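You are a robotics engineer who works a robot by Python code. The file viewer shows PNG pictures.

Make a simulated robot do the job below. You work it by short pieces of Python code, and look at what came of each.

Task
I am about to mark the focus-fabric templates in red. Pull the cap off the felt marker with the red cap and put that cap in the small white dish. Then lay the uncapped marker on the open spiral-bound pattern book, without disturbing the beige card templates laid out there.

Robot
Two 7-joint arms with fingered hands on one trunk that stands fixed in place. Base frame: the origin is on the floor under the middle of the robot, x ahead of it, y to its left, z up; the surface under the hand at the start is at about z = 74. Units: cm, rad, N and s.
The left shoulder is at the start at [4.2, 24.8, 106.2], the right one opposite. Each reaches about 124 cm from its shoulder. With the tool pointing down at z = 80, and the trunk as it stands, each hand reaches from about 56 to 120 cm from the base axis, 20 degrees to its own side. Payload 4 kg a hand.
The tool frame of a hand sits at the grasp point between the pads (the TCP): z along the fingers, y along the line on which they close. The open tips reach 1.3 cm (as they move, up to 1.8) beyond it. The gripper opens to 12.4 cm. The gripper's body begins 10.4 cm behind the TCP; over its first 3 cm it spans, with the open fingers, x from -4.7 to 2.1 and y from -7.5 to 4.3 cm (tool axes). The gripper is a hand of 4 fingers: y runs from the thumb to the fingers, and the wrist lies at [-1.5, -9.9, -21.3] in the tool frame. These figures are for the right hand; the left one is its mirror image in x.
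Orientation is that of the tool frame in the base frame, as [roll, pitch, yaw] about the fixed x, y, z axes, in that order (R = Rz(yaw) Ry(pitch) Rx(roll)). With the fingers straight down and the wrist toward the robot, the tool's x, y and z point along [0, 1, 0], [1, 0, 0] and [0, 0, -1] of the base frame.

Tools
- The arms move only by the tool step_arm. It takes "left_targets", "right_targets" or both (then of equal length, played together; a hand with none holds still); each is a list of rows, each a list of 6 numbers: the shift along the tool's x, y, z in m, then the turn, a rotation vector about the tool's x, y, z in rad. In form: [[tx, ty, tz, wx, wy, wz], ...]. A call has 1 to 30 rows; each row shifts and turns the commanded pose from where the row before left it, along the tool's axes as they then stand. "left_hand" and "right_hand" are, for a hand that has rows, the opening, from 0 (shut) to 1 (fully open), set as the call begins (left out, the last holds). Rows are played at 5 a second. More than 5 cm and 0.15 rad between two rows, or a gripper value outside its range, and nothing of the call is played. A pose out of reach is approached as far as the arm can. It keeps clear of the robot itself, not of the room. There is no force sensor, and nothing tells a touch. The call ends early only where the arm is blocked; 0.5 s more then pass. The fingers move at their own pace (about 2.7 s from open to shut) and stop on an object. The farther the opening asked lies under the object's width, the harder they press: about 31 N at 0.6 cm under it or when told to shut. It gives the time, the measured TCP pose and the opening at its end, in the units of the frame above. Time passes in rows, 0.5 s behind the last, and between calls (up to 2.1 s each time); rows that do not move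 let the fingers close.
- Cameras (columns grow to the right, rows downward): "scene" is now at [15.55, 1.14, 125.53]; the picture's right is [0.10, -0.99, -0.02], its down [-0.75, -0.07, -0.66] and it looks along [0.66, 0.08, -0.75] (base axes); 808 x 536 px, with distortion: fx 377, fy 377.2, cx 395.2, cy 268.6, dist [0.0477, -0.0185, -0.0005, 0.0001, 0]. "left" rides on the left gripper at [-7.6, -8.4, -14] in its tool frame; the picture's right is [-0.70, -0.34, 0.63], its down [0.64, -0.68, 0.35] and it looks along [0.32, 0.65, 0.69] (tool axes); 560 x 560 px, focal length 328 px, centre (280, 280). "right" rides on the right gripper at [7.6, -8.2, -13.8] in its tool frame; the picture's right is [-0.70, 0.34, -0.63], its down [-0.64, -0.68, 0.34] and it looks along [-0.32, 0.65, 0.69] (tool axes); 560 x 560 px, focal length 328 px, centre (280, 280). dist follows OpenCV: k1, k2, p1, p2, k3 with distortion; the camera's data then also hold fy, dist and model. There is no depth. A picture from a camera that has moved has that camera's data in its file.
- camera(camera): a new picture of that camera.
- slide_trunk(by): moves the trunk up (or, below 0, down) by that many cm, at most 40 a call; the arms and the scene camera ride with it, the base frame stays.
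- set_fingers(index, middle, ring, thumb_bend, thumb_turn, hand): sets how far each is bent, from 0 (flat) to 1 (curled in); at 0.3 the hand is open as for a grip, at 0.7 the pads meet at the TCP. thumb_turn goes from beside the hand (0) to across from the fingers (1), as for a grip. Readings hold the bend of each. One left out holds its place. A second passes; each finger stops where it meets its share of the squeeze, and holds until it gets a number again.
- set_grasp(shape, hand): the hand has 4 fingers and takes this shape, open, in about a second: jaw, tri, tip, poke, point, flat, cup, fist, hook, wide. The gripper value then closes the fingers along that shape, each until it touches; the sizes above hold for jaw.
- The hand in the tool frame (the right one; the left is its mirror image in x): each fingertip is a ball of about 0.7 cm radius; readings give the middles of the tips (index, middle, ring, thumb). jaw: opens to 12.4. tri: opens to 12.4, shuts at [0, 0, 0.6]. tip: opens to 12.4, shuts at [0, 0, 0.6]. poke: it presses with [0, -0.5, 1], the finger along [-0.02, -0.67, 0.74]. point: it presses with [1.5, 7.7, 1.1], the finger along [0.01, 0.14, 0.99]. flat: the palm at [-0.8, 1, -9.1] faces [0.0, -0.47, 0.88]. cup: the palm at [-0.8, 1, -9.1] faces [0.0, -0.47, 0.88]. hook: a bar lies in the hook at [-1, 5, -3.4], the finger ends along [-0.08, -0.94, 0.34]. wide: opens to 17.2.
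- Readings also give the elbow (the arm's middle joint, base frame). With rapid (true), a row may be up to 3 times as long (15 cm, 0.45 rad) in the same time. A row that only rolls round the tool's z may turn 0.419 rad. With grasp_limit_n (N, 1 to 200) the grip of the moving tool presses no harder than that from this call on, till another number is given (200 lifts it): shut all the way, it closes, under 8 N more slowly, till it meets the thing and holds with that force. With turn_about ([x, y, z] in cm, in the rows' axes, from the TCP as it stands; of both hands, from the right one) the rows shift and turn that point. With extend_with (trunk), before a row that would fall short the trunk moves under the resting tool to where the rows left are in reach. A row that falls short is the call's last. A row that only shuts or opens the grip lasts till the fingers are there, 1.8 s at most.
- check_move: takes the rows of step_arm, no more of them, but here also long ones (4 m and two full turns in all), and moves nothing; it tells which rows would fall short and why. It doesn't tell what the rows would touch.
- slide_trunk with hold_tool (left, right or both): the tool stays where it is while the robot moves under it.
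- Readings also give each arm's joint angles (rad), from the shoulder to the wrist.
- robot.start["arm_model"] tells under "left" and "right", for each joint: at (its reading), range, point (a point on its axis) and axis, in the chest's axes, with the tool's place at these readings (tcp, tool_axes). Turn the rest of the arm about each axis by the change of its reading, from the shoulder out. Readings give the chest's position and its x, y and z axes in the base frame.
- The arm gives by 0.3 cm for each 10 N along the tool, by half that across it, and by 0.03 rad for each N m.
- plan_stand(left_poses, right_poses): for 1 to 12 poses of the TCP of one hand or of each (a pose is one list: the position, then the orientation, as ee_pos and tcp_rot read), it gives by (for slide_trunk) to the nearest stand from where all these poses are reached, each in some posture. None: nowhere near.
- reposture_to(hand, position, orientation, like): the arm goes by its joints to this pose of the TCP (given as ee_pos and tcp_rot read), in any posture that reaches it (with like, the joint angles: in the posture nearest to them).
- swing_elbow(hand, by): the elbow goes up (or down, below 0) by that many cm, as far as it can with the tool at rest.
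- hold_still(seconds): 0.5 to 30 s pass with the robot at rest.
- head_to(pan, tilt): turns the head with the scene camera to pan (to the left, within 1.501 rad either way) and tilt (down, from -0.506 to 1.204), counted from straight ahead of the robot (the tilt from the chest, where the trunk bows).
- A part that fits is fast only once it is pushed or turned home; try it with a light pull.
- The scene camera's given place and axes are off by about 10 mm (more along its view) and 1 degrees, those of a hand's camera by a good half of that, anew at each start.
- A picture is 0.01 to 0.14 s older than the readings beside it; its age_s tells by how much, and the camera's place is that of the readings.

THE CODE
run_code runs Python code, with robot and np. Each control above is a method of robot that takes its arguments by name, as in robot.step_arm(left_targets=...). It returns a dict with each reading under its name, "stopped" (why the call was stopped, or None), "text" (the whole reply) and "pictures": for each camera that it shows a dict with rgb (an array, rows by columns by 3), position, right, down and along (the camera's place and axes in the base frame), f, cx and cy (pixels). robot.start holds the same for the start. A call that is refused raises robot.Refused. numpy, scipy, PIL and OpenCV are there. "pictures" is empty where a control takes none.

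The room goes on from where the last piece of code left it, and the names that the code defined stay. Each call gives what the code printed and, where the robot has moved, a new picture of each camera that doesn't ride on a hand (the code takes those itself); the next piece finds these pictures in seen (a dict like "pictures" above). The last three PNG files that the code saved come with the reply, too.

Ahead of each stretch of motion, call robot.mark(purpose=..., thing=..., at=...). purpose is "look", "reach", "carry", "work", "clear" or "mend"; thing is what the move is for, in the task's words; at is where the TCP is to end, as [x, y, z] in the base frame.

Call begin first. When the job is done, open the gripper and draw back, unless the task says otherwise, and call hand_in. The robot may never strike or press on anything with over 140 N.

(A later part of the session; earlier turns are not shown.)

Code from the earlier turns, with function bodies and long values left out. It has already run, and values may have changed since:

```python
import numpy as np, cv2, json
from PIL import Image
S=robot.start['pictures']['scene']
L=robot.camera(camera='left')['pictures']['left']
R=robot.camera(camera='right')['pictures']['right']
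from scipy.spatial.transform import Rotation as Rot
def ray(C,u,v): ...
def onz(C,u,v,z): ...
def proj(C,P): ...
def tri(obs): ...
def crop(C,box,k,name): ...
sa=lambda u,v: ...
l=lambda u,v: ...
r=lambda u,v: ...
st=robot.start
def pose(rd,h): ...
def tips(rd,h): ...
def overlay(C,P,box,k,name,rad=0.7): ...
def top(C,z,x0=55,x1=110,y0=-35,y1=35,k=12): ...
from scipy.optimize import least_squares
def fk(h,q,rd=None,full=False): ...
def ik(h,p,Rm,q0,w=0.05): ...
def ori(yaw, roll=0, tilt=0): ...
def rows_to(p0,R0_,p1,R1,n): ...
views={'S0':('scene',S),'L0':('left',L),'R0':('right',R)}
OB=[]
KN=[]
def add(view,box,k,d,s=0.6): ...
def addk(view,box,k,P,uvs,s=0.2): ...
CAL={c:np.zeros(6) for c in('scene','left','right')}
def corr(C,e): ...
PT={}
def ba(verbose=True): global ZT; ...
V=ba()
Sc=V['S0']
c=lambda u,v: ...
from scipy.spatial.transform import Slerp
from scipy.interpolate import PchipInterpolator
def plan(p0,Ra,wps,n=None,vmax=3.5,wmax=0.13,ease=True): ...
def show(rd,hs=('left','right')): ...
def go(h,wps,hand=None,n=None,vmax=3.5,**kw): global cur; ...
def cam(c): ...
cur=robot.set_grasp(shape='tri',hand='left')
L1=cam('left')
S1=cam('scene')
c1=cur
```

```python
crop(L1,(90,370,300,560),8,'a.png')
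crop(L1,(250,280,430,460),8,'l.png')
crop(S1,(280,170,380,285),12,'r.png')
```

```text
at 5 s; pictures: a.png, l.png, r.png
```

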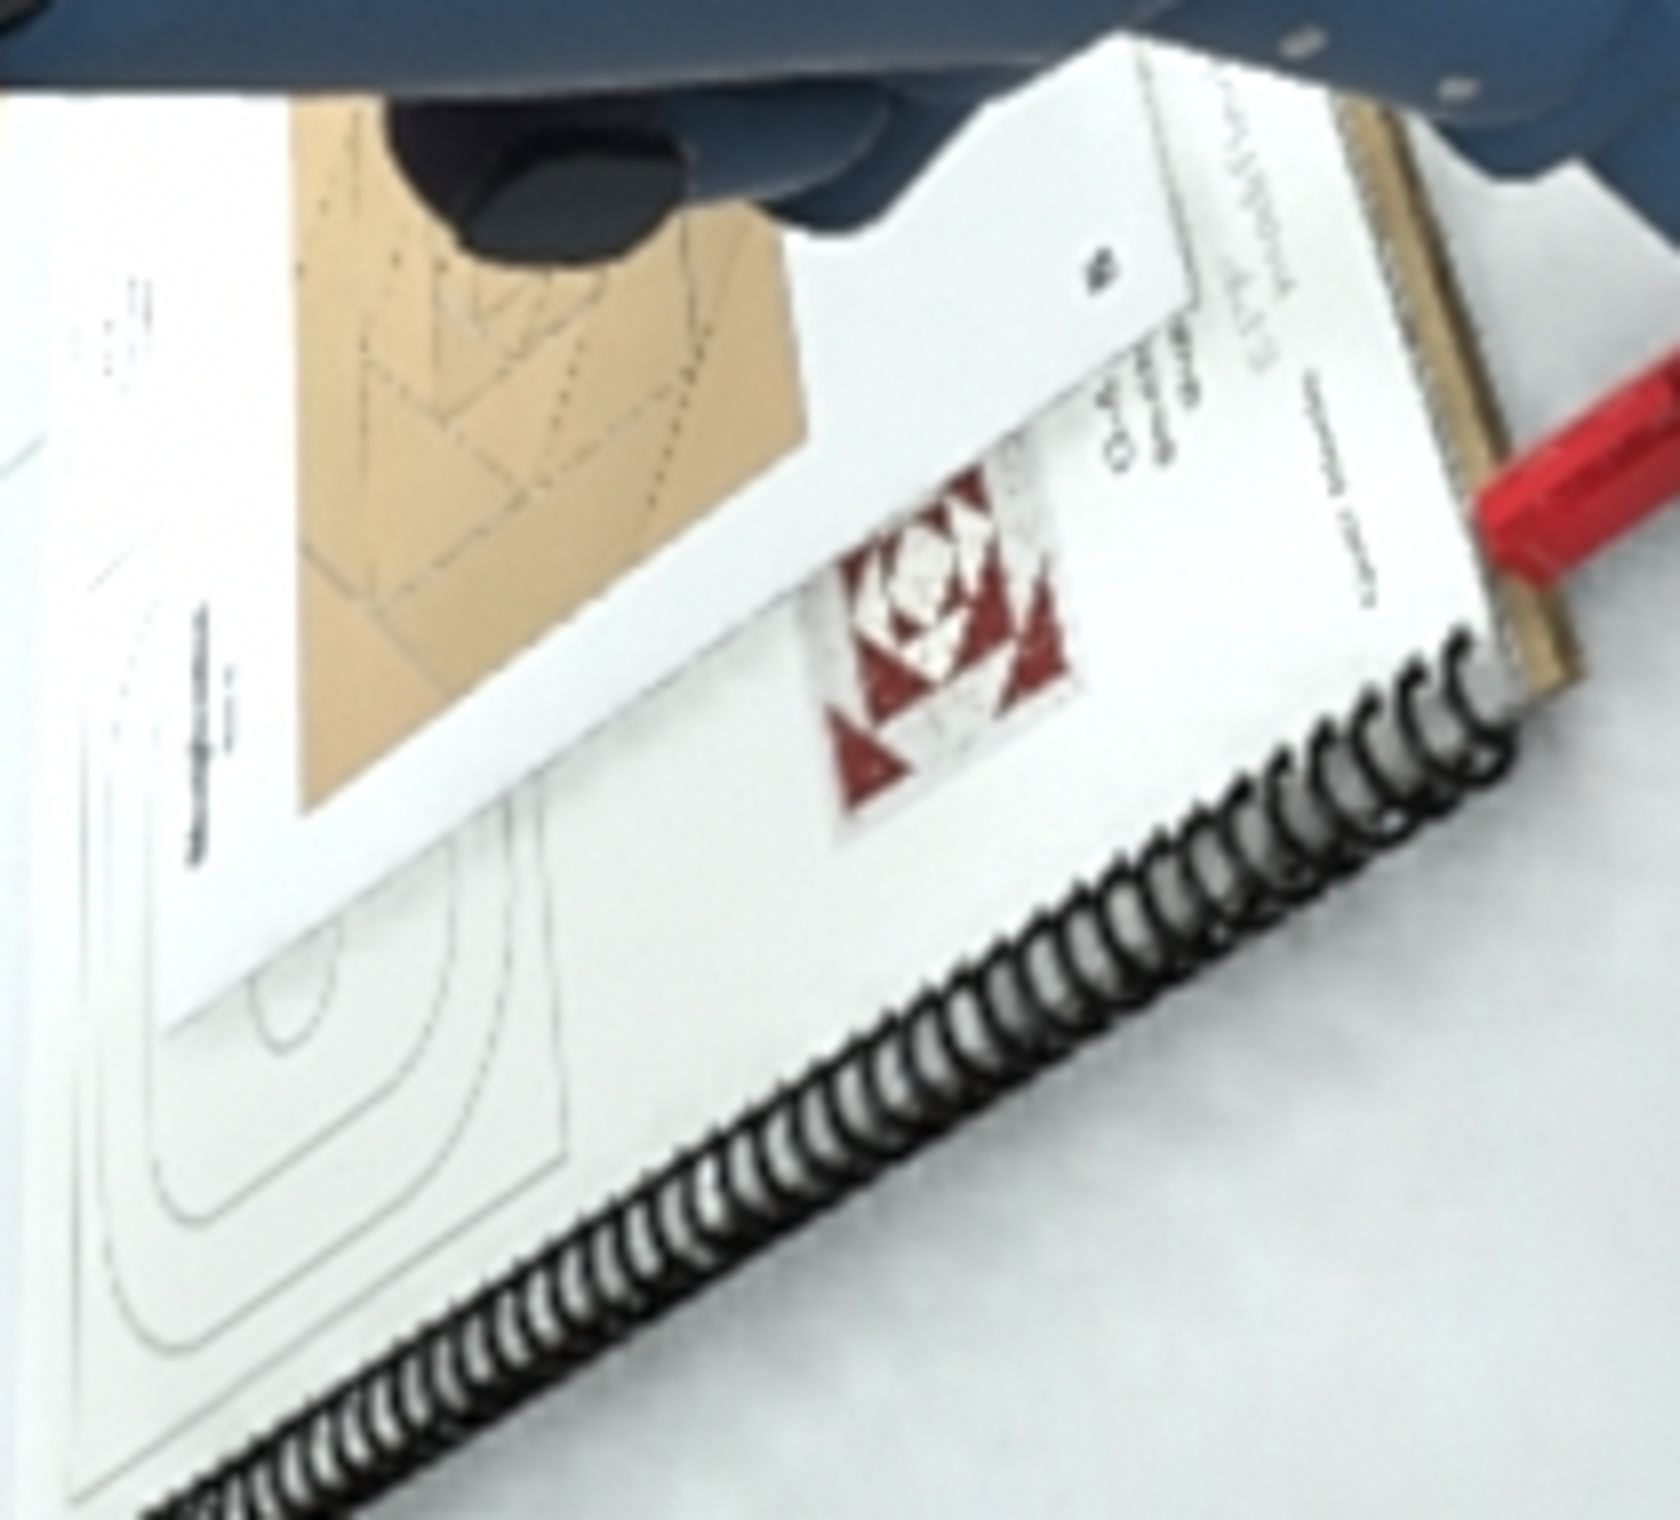

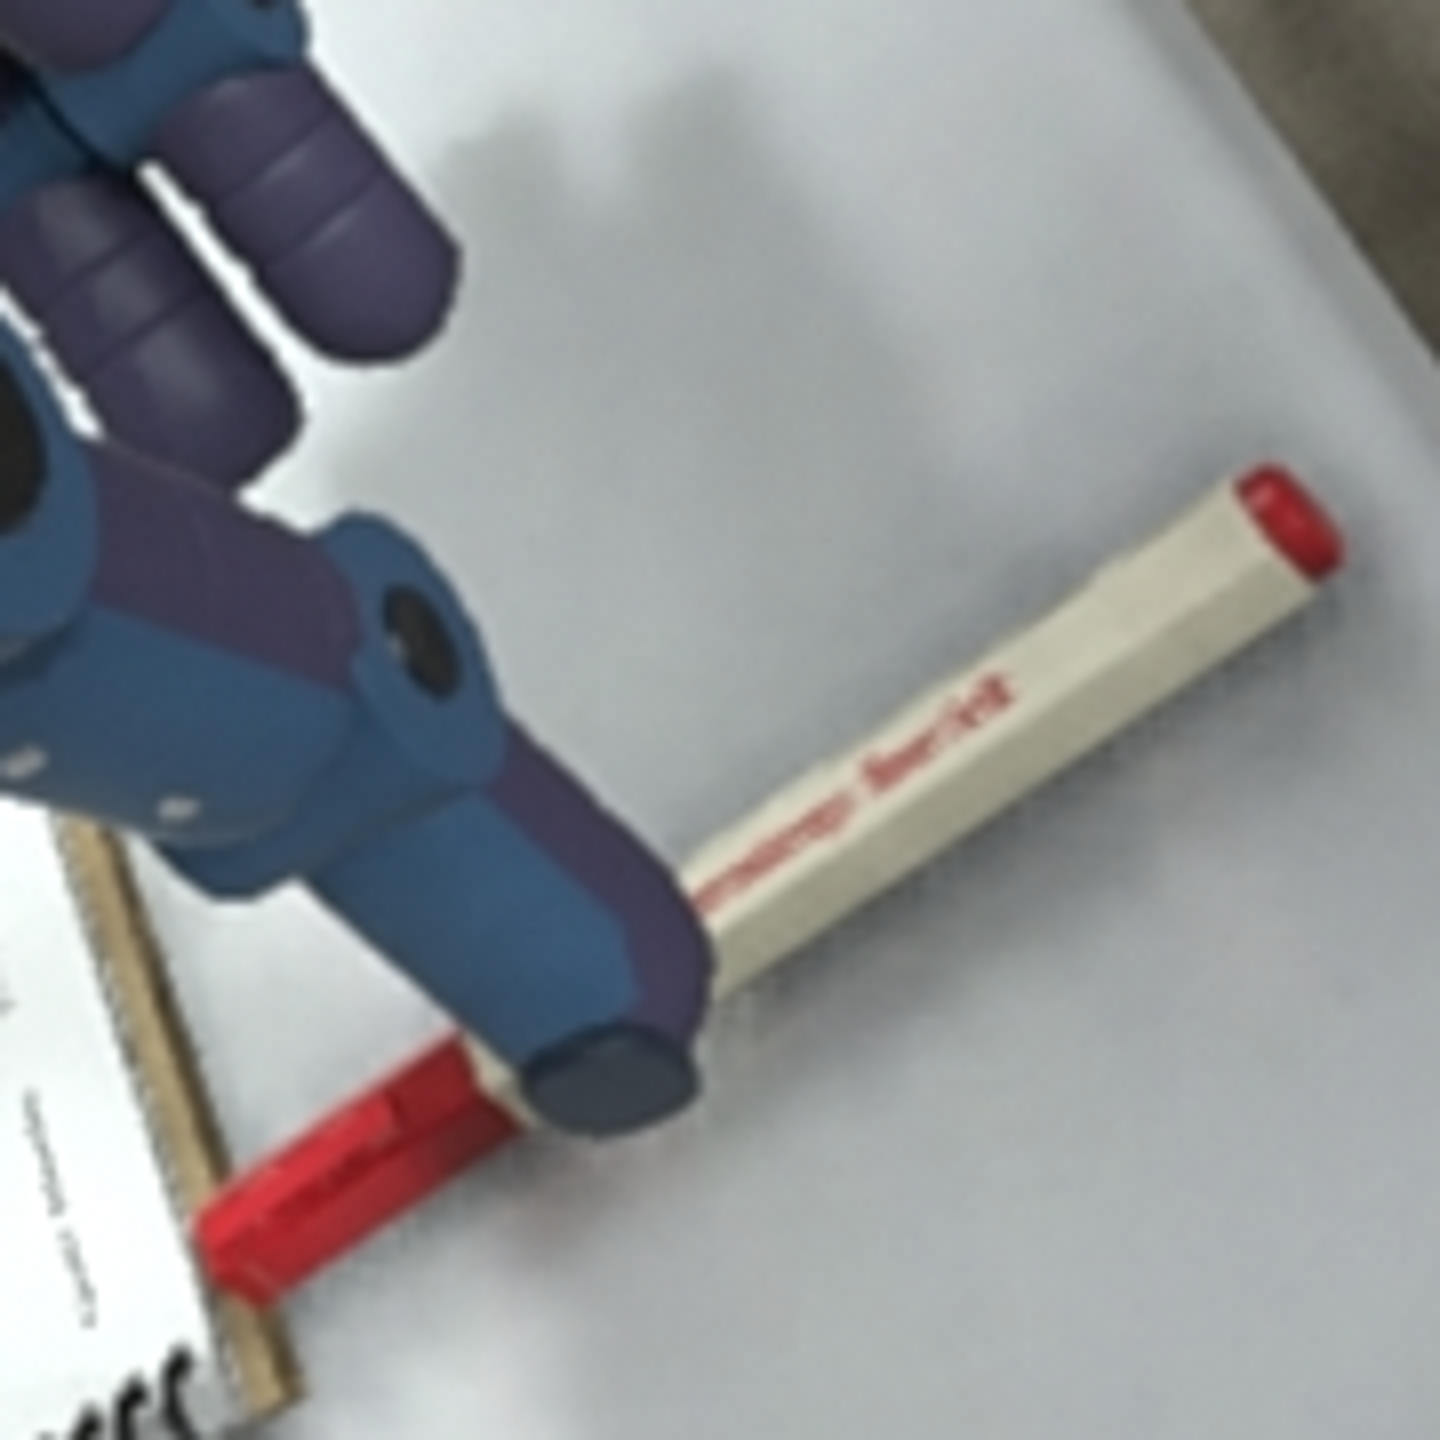

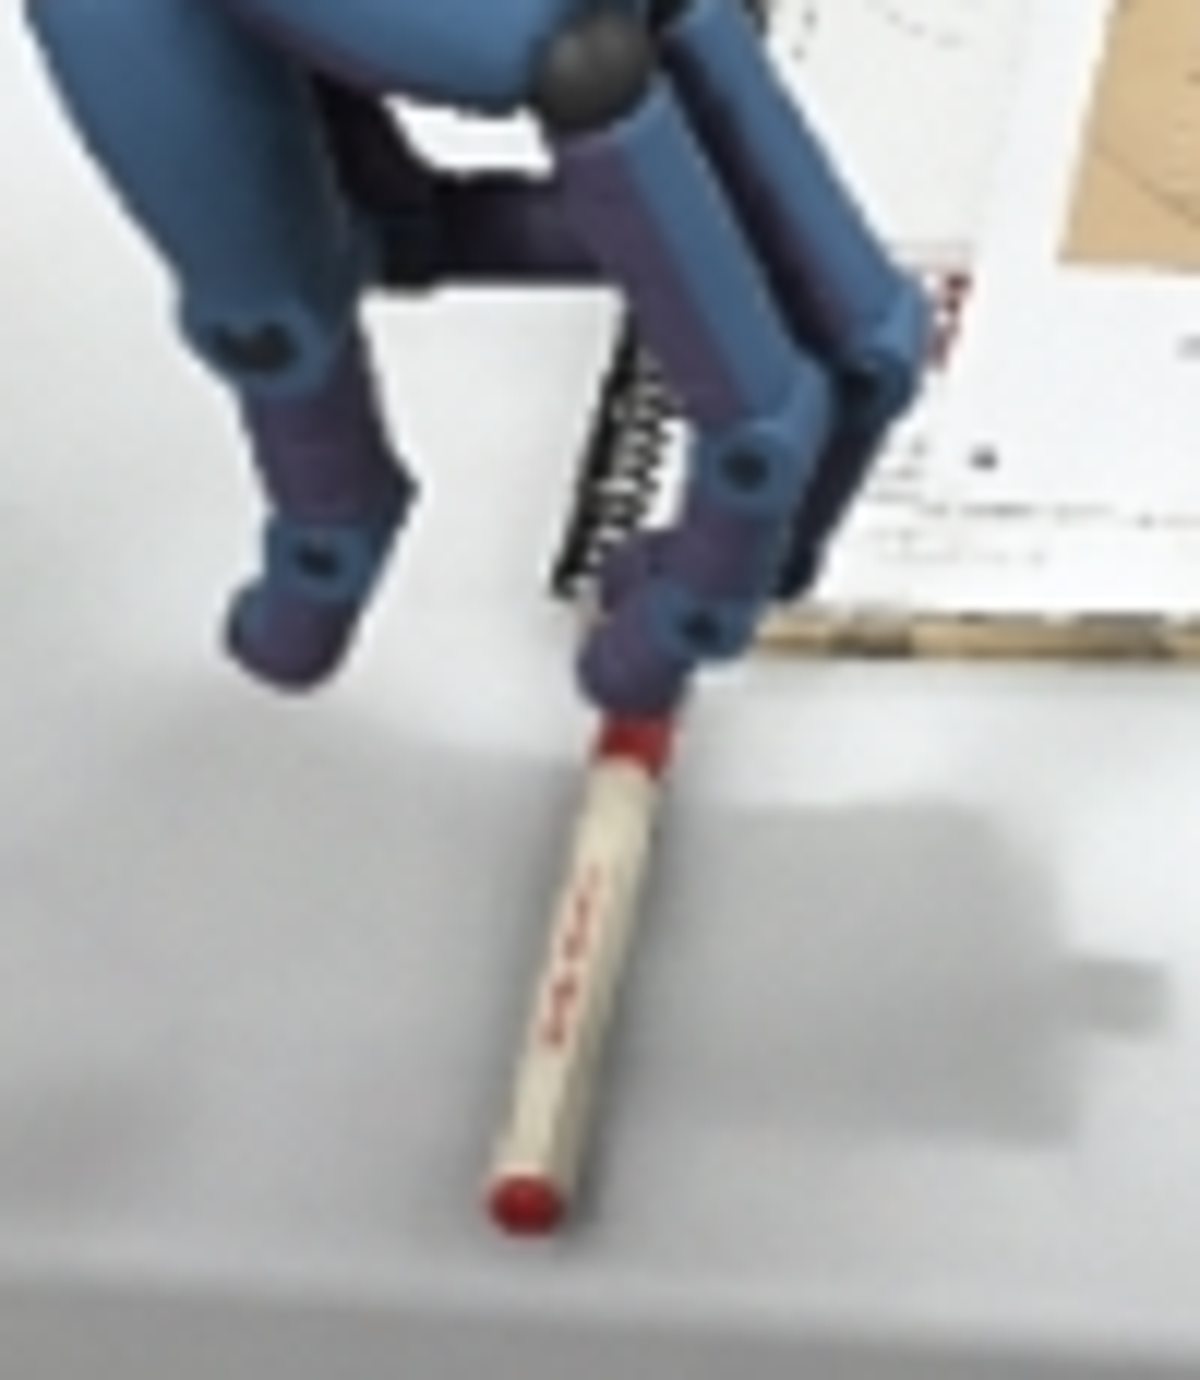

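```python
views['L1']=('left',L1); views['S1']=('scene',S1)
add('L1',(90,370),8,{'b_fl':(303,817),'b_nl':(807,438),'p_redfl':(846,815),'p_rednl':(1073,672),'b_5':(1100,272),'p_fl':(73,1505),'p_nl':(567,1159),'b_i4':(374,608),'b_i1':(690,378),'t_bk':(1587,680)})
add('L0',(470,170),10,{'t_bk':(305,513)})
add('L1',(0,0),3,{'t_f':(654,559),'t_e':(742,602),'x_blk':(721,359),'t_star1':(216,1192)},0.8)
add('L1',(250,280),8,{'x_end':(1300,517),'x_cap':(228,1268)},1.0)
add('S0',(305,205),12,{'x_end':(228,785)},0.6)
add('L0',(470,170),10,{'x_cap':(432,385)},1.0)
add('S1',(280,170),12,{'x_end':(524,1206),'b_5':(984,459),'b_nl':(1060,263)})
addk('L1',(250,280),8,tips(c1,'left'),[(372,272),(212,405),None,(610,990)])
addk('S1',(280,170),12,tips(c1,'left'),[(632,670),None,None,(293,637)],0.25)
V=ba()
for n in('x_end','x_cap','t_bk','b_nl','b_nr','x_blk'): print(n,PT[n])
l1=lambda u,v:(V['L1'],250+u/8-.5,280+v/8-.5)
zc=ZT[0]+.6
for a,b in [((1238,478),(1313,590)),((682,866),(760,977)),((458,1035),(525,1128)),((197,1228),(262,1308))]:
    A,B=onz(*l1(*a),zc),onz(*l1(*b),zc); print(A,B,(A+B)/2)
# hexagon edges
print('ridge',onz(*l1(1262,553),ZT[0]+1.15),onz(*l1(720,932),ZT[0]+1.15),'side',onz(*l1(1313,590),ZT[0]+.58),onz(*l1(720,1002),ZT[0]+.58),'far',onz(*l1(1232,480),ZT[0]+1.15),onz(*l1(682,866),ZT[0]+1.15))
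```

```text
z table,templ,page [74.14 74.99 74.81] [0.18 0.16 0.17] rms 1.1293186362754684
scene [0.96 0.81 0.06] [-0.16 -0.52 -0.08] sd [0.29 0.21 0.18]
left [-0.21 -0.06  0.55] [-0.48  0.3  -0.05] sd [0.1  0.09 0.1 ]
right [ 0.03 -0.33 -1.5 ] [ 0.01 -0.48 -0.12] sd [0.14 0.14 0.18]
big [('R0', 'b_i1', array([ 0.4 , -2.06])), ('L1', 't_star1', array([18.07,  0.66]))]
known [ 0.05  0.09  0.16 -0.15 -0.36  0.17 -1.01 -0.62 -0.22 -0.13 -0.3   0.26
 -0.42 -0.27  0.82 -0.74 -0.56 -0.09 -0.24  0.1  -0.94 -0.4  -1.08 -0.27
 -0.09  0.71 -0.08  0.76  0.51 -0.21  0.08 -0.07  0.38 -0.39 -0.06 -1.09
  0.08  0.08  0.11  0.25]
x_end [57.18 18.57 74.72]
x_cap [69.53 19.53 75.27]
t_bk [69.88 20.67 74.15]
b_nl [79.65 14.1  74.98]
b_nr [79.88  2.68 74.98]
x_blk [ 60.77 -23.4   74.56]
[57.44 18.03 74.74] [57.41 19.14 74.74] [57.42 18.59 74.74]
[63.65 18.37 74.74] [63.37 19.58 74.74] [63.51 18.98 74.74]
[66.53 18.63 74.74] [66.19 19.68 74.74] [66.36 19.16 74.74]
[70.15 18.93 74.74] [69.65 19.9  74.74] [69.9  19.41 74.74]
ridge [57.49 18.86 75.29] [63.3  19.25 75.29] side [57.41 19.14 74.72] [63.84 19.58 74.72] far [57.38 18.23 75.29] [63.39 18.57 75.29]
at 5 s; pictures: none, as the robot has not moved
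```

```python
OB[:]=[o for o in OB if not(o[0]=='L1' and o[1]=='t_star1') and o[1]!='x_cap']
V=ba()
for n in('x_end','t_bk','b_nl','b_nr','x_blk'): print(n,PT[n])
zc=ZT[0]+.58
print('ridge',onz(*l1(1262,553),ZT[0]+1.15),onz(*l1(720,932),ZT[0]+1.15),'side',onz(*l1(1313,590),zc),onz(*l1(720,1002),zc),'far',onz(*l1(1232,480),ZT[0]+1.15),onz(*l1(682,866),ZT[0]+1.15))
for a,b in [((1238,478),(1313,590)),((458,1035),(525,1128)),((197,1228),(262,1308))]:
    A,B=onz(*l1(*a),zc),onz(*l1(*b),zc); print(A,B,(A+B)/2)
print(onz(V['L0'],470+785/10-.5,170+597/10-.5,zc),onz(V['L0'],470+432/10-.5,170+385/10-.5,zc))
```

```text
z table,templ,page [74.17 75.04 74.88] [0.18 0.16 0.17] rms 0.4027781810133667
scene [0.97 0.79 0.08] [-0.16 -0.55 -0.06] sd [0.29 0.21 0.18]
left [-0.13 -0.06  0.51] [-0.46  0.15 -0.02] sd [0.1  0.09 0.1 ]
right [ 0.06 -0.33 -1.51] [ 0.01 -0.55 -0.07] sd [0.14 0.14 0.19]
big [('R0', 'b_i1', array([ 0.4 , -2.04]))]
known [-0.06  0.16  0.07 -0.09 -0.43  0.23 -1.27 -0.7  -0.25 -0.12 -0.32  0.26
 -0.43 -0.27  0.79 -0.73 -0.54  0.03 -0.22  0.21 -0.92 -0.28 -1.08 -0.15
 -0.02  0.71 -0.    0.75  0.59 -0.19 -0.08 -0.06  0.24 -0.39 -0.25 -1.13
  0.14  0.17  0.18  0.34]
x_end [57.16 18.59 74.76]
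t_bk [69.86 20.68 74.17]
b_nl [79.63 14.12 75.03]
b_nr [79.85  2.71 75.04]
x_blk [ 60.73 -23.34  74.64]
ridge [57.46 18.89 75.32] [63.28 19.27 75.32] side [57.39 19.16 74.75] [63.82 19.6  74.75] far [57.36 18.25 75.32] [63.36 18.59 75.32]
[57.42 18.05 74.75] [57.39 19.16 74.75] [57.4  18.61 74.75]
[66.52 18.64 74.75] [66.17 19.7  74.75] [66.35 19.17 74.75]
[70.15 18.94 74.75] [69.65 19.91 74.75] [69.9  19.42 74.75]
[66.24 19.11 74.75] [69.82 19.31 74.75]
at 5 s; pictures: none, as the robot has not moved
```

```python
Rg=ori(-86.4,-3.5)
go('left',[([61.2,18.8,75.6],Rg)],hand=0.22,n=7)
L2=cam('left'); S2=cam('scene'); c2=cur
print(tips(cur,'left'))
Image.fromarray(overlay(corr(L2,CAL['left']),tips(cur,'left'),(200,230,420,450),7,None,0.73)).save('l.png')
crop(S2,(280,190,380,290),12,'r.png')
```

```text
t 6.9 stopped None
left [61.19, 18.83, 75.57] [-3.08, -0.006, 0.061] gap 2.77 tips [[-0.79, 2.16, 0.49], [0.95, 2.0, 0.52], [2.35, -1.02, -6.66], [-0.02, -2.24, 0.65]] bend [0.61, 0.62, 0.95, 0.61, 1.0] q [0.819, 0.733, -0.574, 2.056, 1.417, -1.576, -0.562] elbow [31.1, 58.19, 76.61]
[[60.53 16.66 74.94]
 [62.26 16.93 74.93]
 [63.46 19.58 82.29]
 [61.03 21.1  75.06]]
at 7 s; pictures: scene, l.png, r.png
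```

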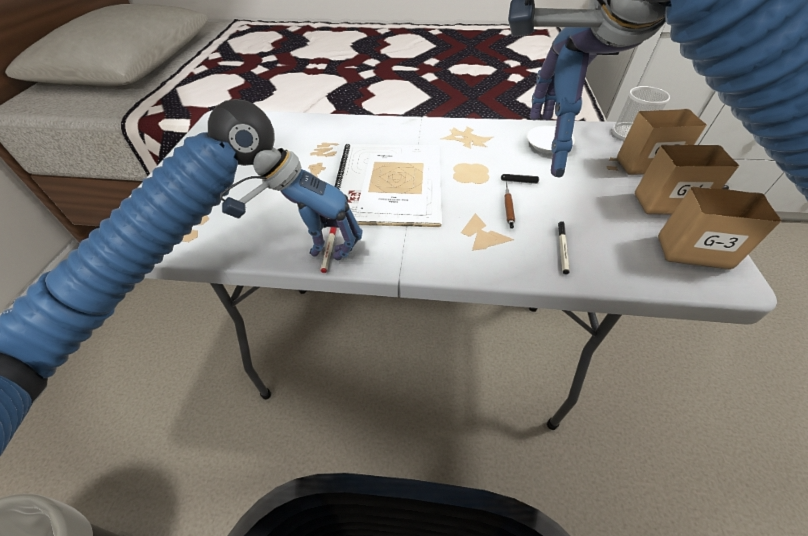

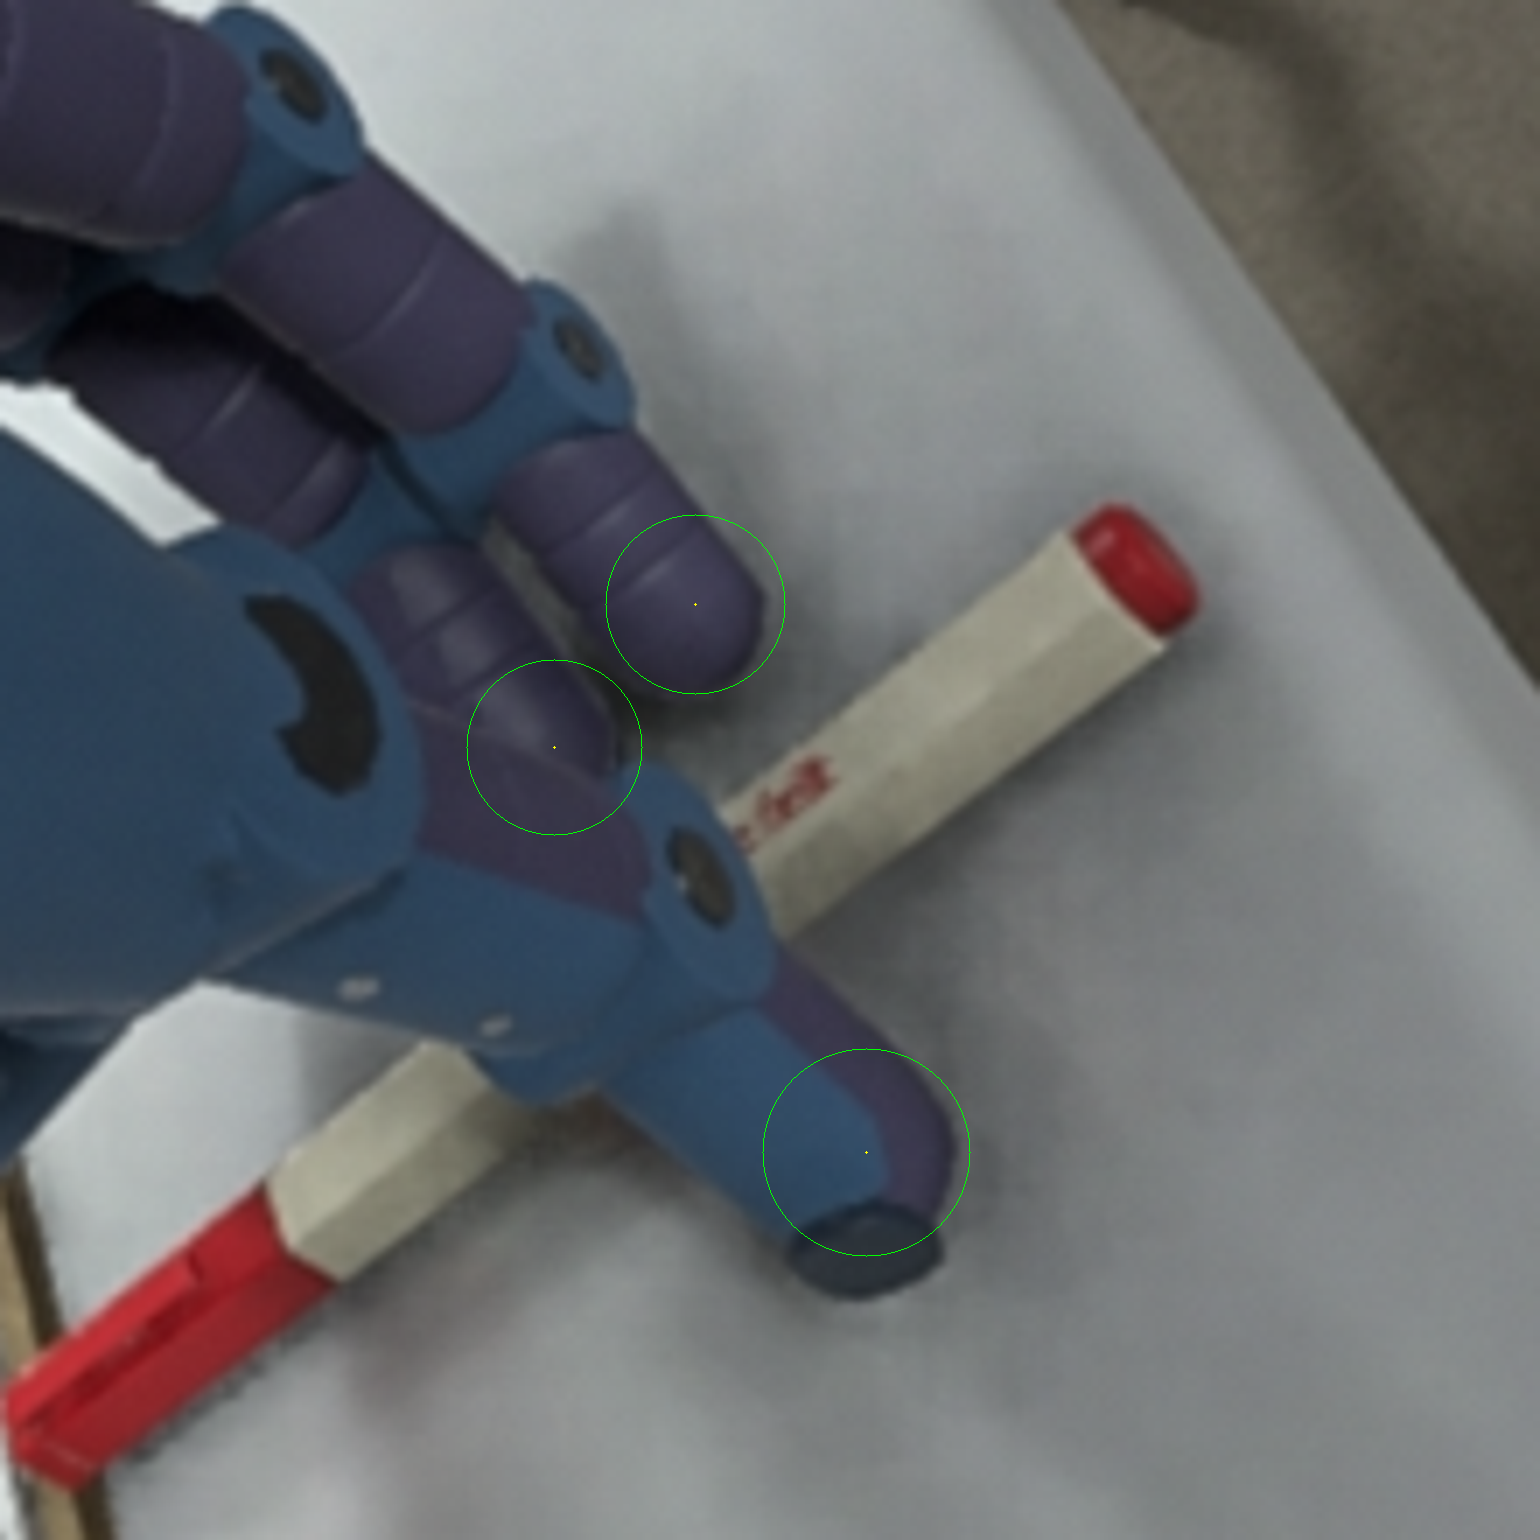

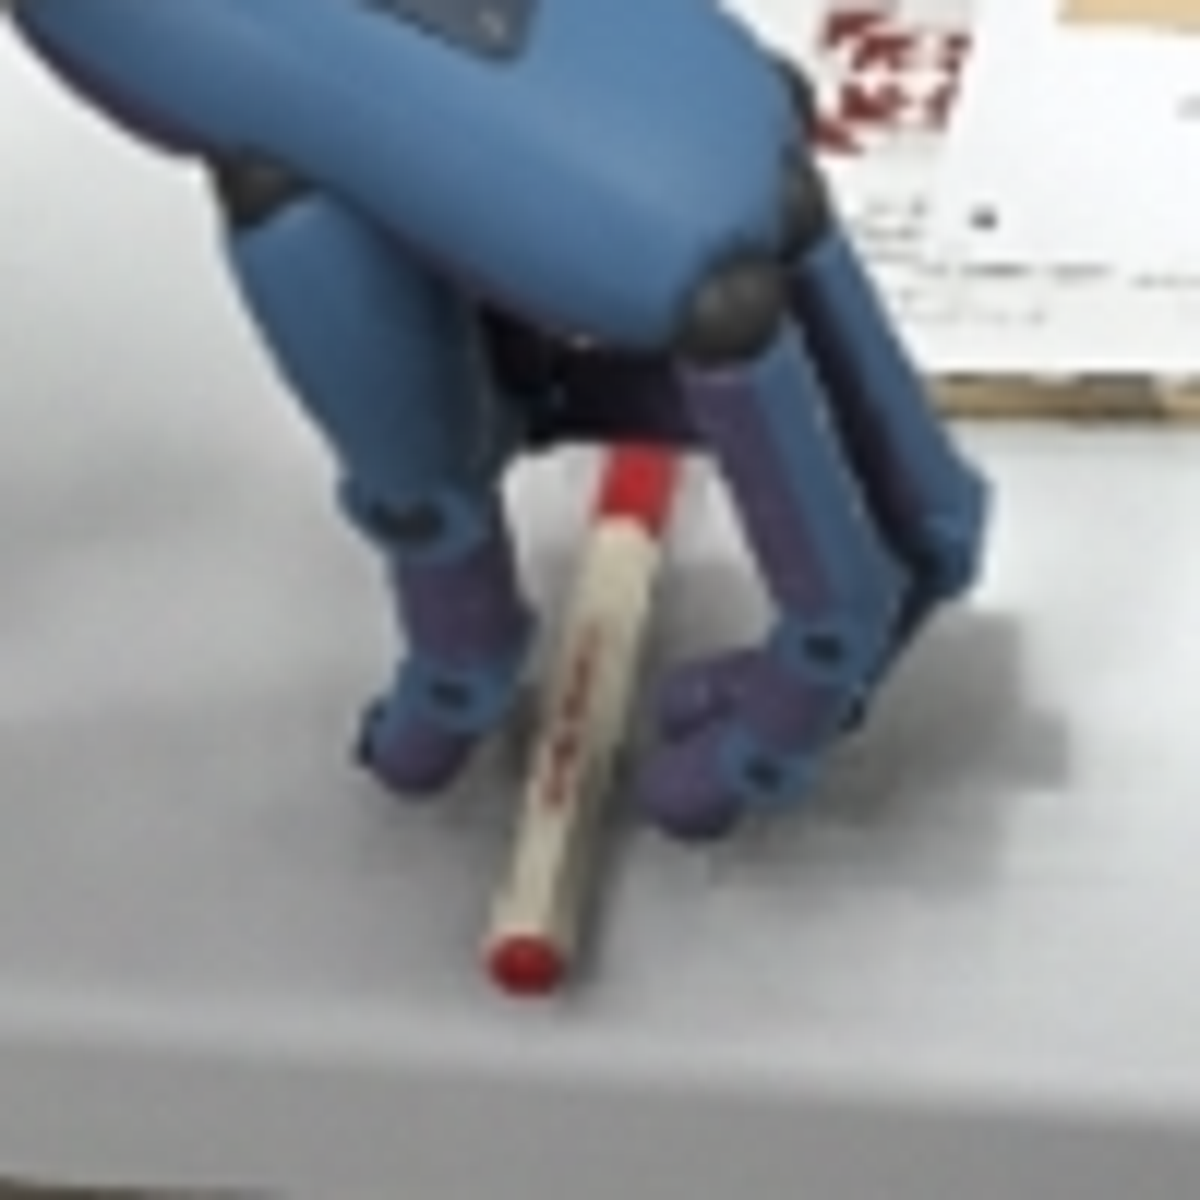

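```python
views['L2']=('left',L2)
add('L2',(200,230),7,{'x_ridge0':(1110,598),'x_side0':(1166,648),'x_far0':(1066,528),'x_ridge1':(291,1250),'x_side1':(344,1285),'x_far1':(265,1183),'x_end':(1152,562),'x_txt':(833,770)},0.7)
add('L1',(250,280),8,{'x_ridge0':(1262,553),'x_side0':(1313,590),'x_far0':(1232,480),'x_ridge1':(478,1088),'x_side1':(528,1128),'x_txt':(1010,688)},0.7)
crop(L2,(60,380,260,560),8,'a.png')
V=ba()
for n in PT:
    if n[0]=='x':print(n,PT[n])
```

```text
code7:49: RuntimeWarning: invalid value encountered in sqrt
  sd=np.sqrt(np.diag(np.linalg.inv(s.jac.T@s.jac)))
z table,templ,page [74.19 75.05 74.9 ] [0.17 0.16 0.17] rms 0.393257375195314
scene [0.98 0.79 0.1 ] [-0.15 -0.55 -0.07] sd [0.29 0.21 0.17]
left [-0.11 -0.06  0.51] [-0.44  0.13 -0.02] sd [0.09 0.09 0.1 ]
right [ 0.06 -0.33 -1.51] [ 0.01 -0.54 -0.07] sd [0.14 0.14 0.18]
big [('R0', 'b_i1', array([ 0.4 , -2.04]))]
known [-0.11  0.18  0.02 -0.07 -0.48  0.25 -1.34 -0.69 -0.24 -0.1  -0.31  0.27
 -0.43 -0.26  0.8  -0.73 -0.56  0.04 -0.24  0.23 -0.94 -0.26 -1.11 -0.14
 -0.    0.73  0.01  0.77  0.61 -0.17 -0.09 -0.06  0.24 -0.38 -0.26 -1.12
  0.13  0.2   0.16  0.37]
x_blk [ 60.73 -23.32  74.66]
x_cap [69.53 19.53 75.27]
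x_end [57.17 18.59 74.78]
x_far0 [57.34 18.38 75.6 ]
x_far1 [70.22 16.64 70.65]
x_ridge0 [57.47 18.81 75.17]
x_ridge1 [66.48 19.2  74.82]
x_side0 [57.39 19.18 74.8 ]
x_side1 [66.26 19.63 74.55]
x_txt [59.85 18.76 75.37]
at 7 s; pictures: a.png
```

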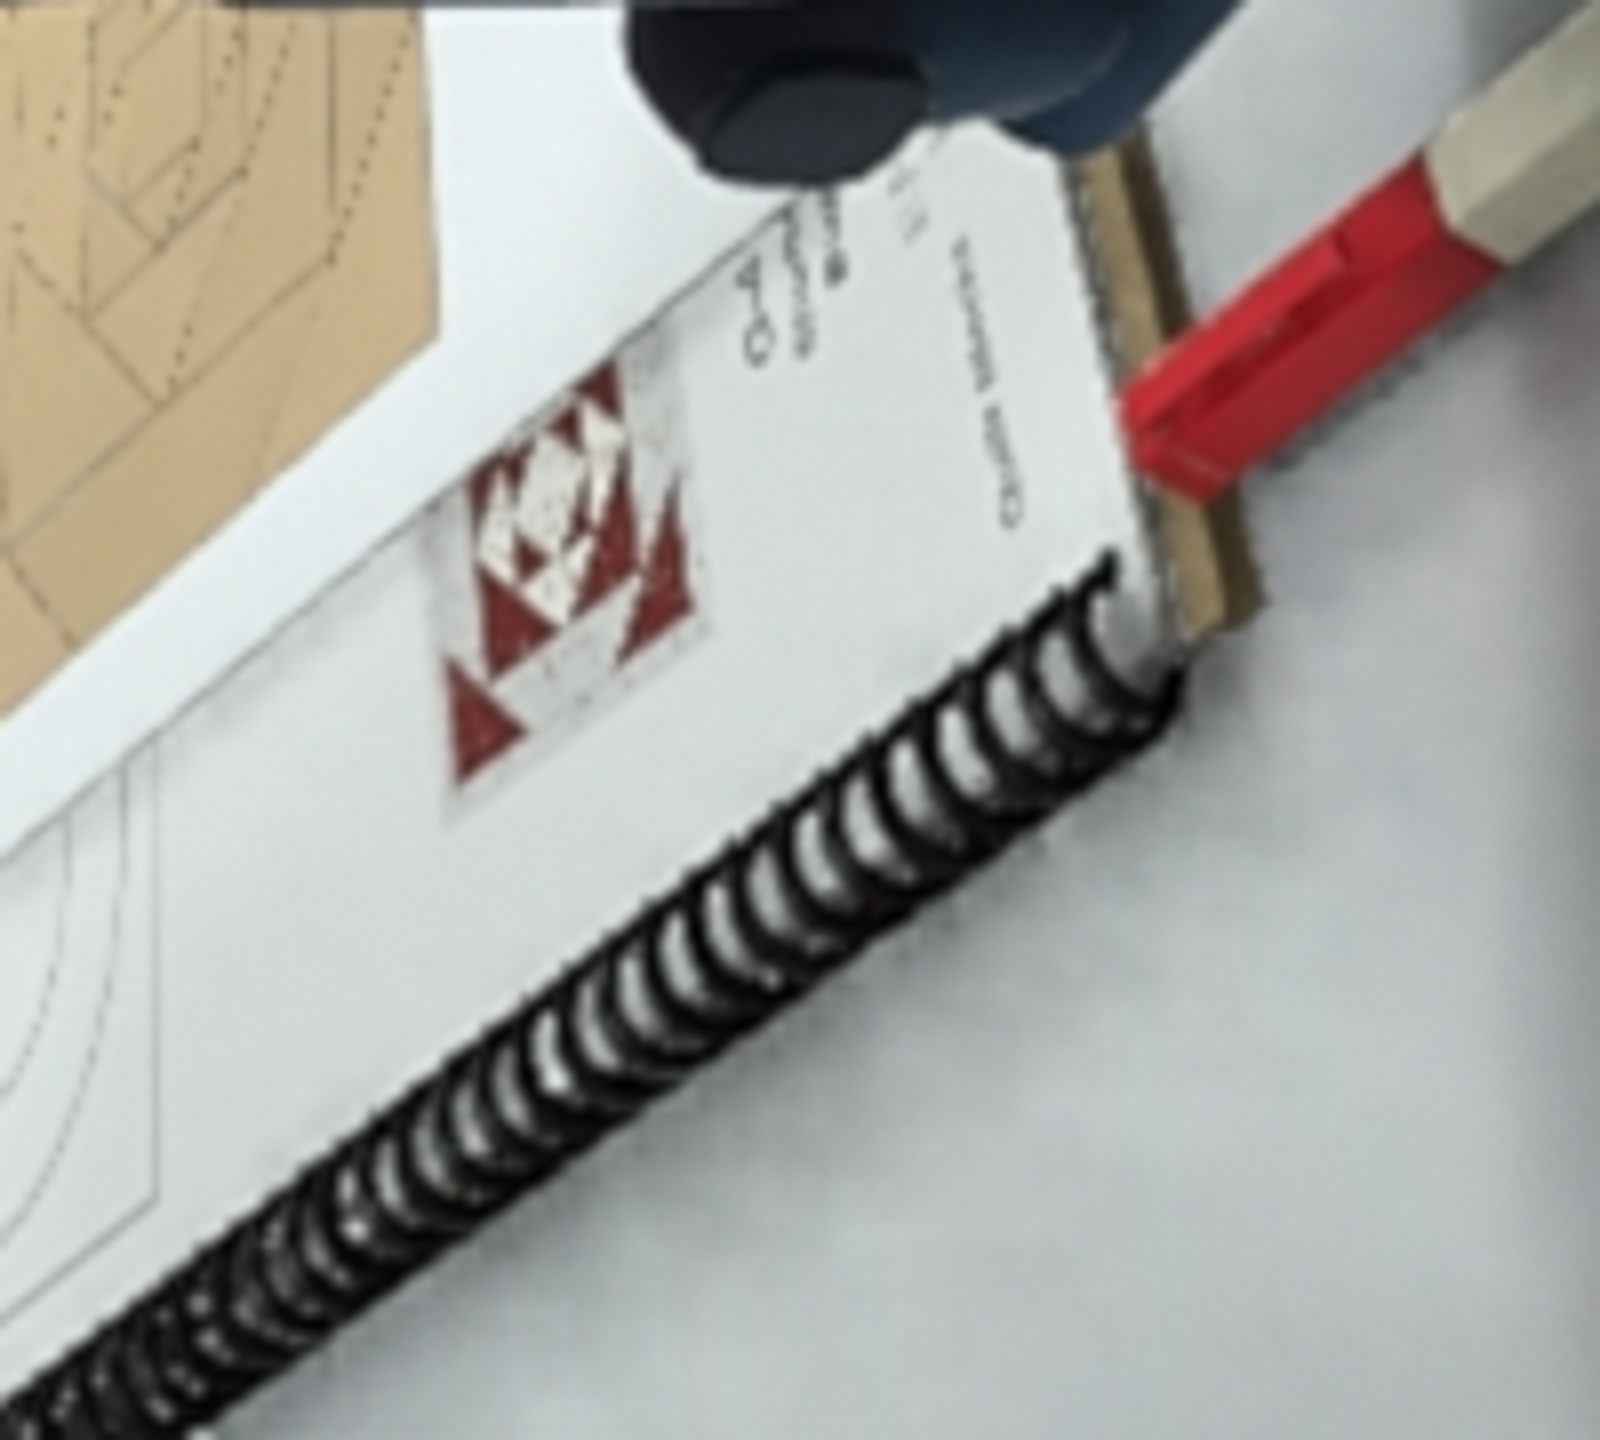

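```python
OB[:]=[o for o in OB if o[1] not in('x_far1','x_far0','x_ridge1','x_side1')]
p,Rm=pose(cur,'left')
d=Rm.T@np.array([0,-0.03,-0.19])/100
cur=robot.step_arm(left_targets=[[*map(float,d),0,0,0]]); show(cur,('left',))
cur=robot.step_arm(left_targets=[[0]*6],left_hand=0.0); show(cur,('left',))
L3=cam('left'); S3=cam('scene'); c3=cur
print(tips(cur,'left'))
Image.fromarray(overlay(corr(L3,CAL['left']),tips(cur,'left'),(190,230,410,460),7,None,0.7)).save('l.png')
crop(S3,(280,190,380,290),12,'r.png')
```

```text
t 7.4 stopped None
left [61.28, 18.86, 75.4] [-3.083, -0.005, 0.06] gap 2.77 tips [[-0.79, 2.16, 0.49], [0.95, 2.0, 0.52], [2.35, -1.02, -6.66], [-0.02, -2.24, 0.65]] bend [0.61, 0.62, 0.95, 0.61, 1.0] q [0.819, 0.731, -0.576, 2.053, 1.415, -1.574, -0.564] elbow [31.07, 58.29, 76.75]
t 8.7 stopped None
left [61.28, 18.86, 75.43] [-3.083, -0.005, 0.06] gap 0.65 tips [[-0.95, 0.99, 0.49], [0.9, 1.05, 0.32], [2.4, -1.0, -6.95], [0.01, -1.17, 0.7]] bend [0.68, 0.69, 0.96, 0.67, 1.0] q [0.819, 0.731, -0.576, 2.054, 1.415, -1.574, -0.564] elbow [31.07, 58.29, 76.75]
[[60.39 17.85 74.88]
 [62.24 17.89 75.05]
 [63.61 19.59 82.44]
 [61.22 20.07 74.8 ]]
at 9 s; pictures: scene, l.png, r.png
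```

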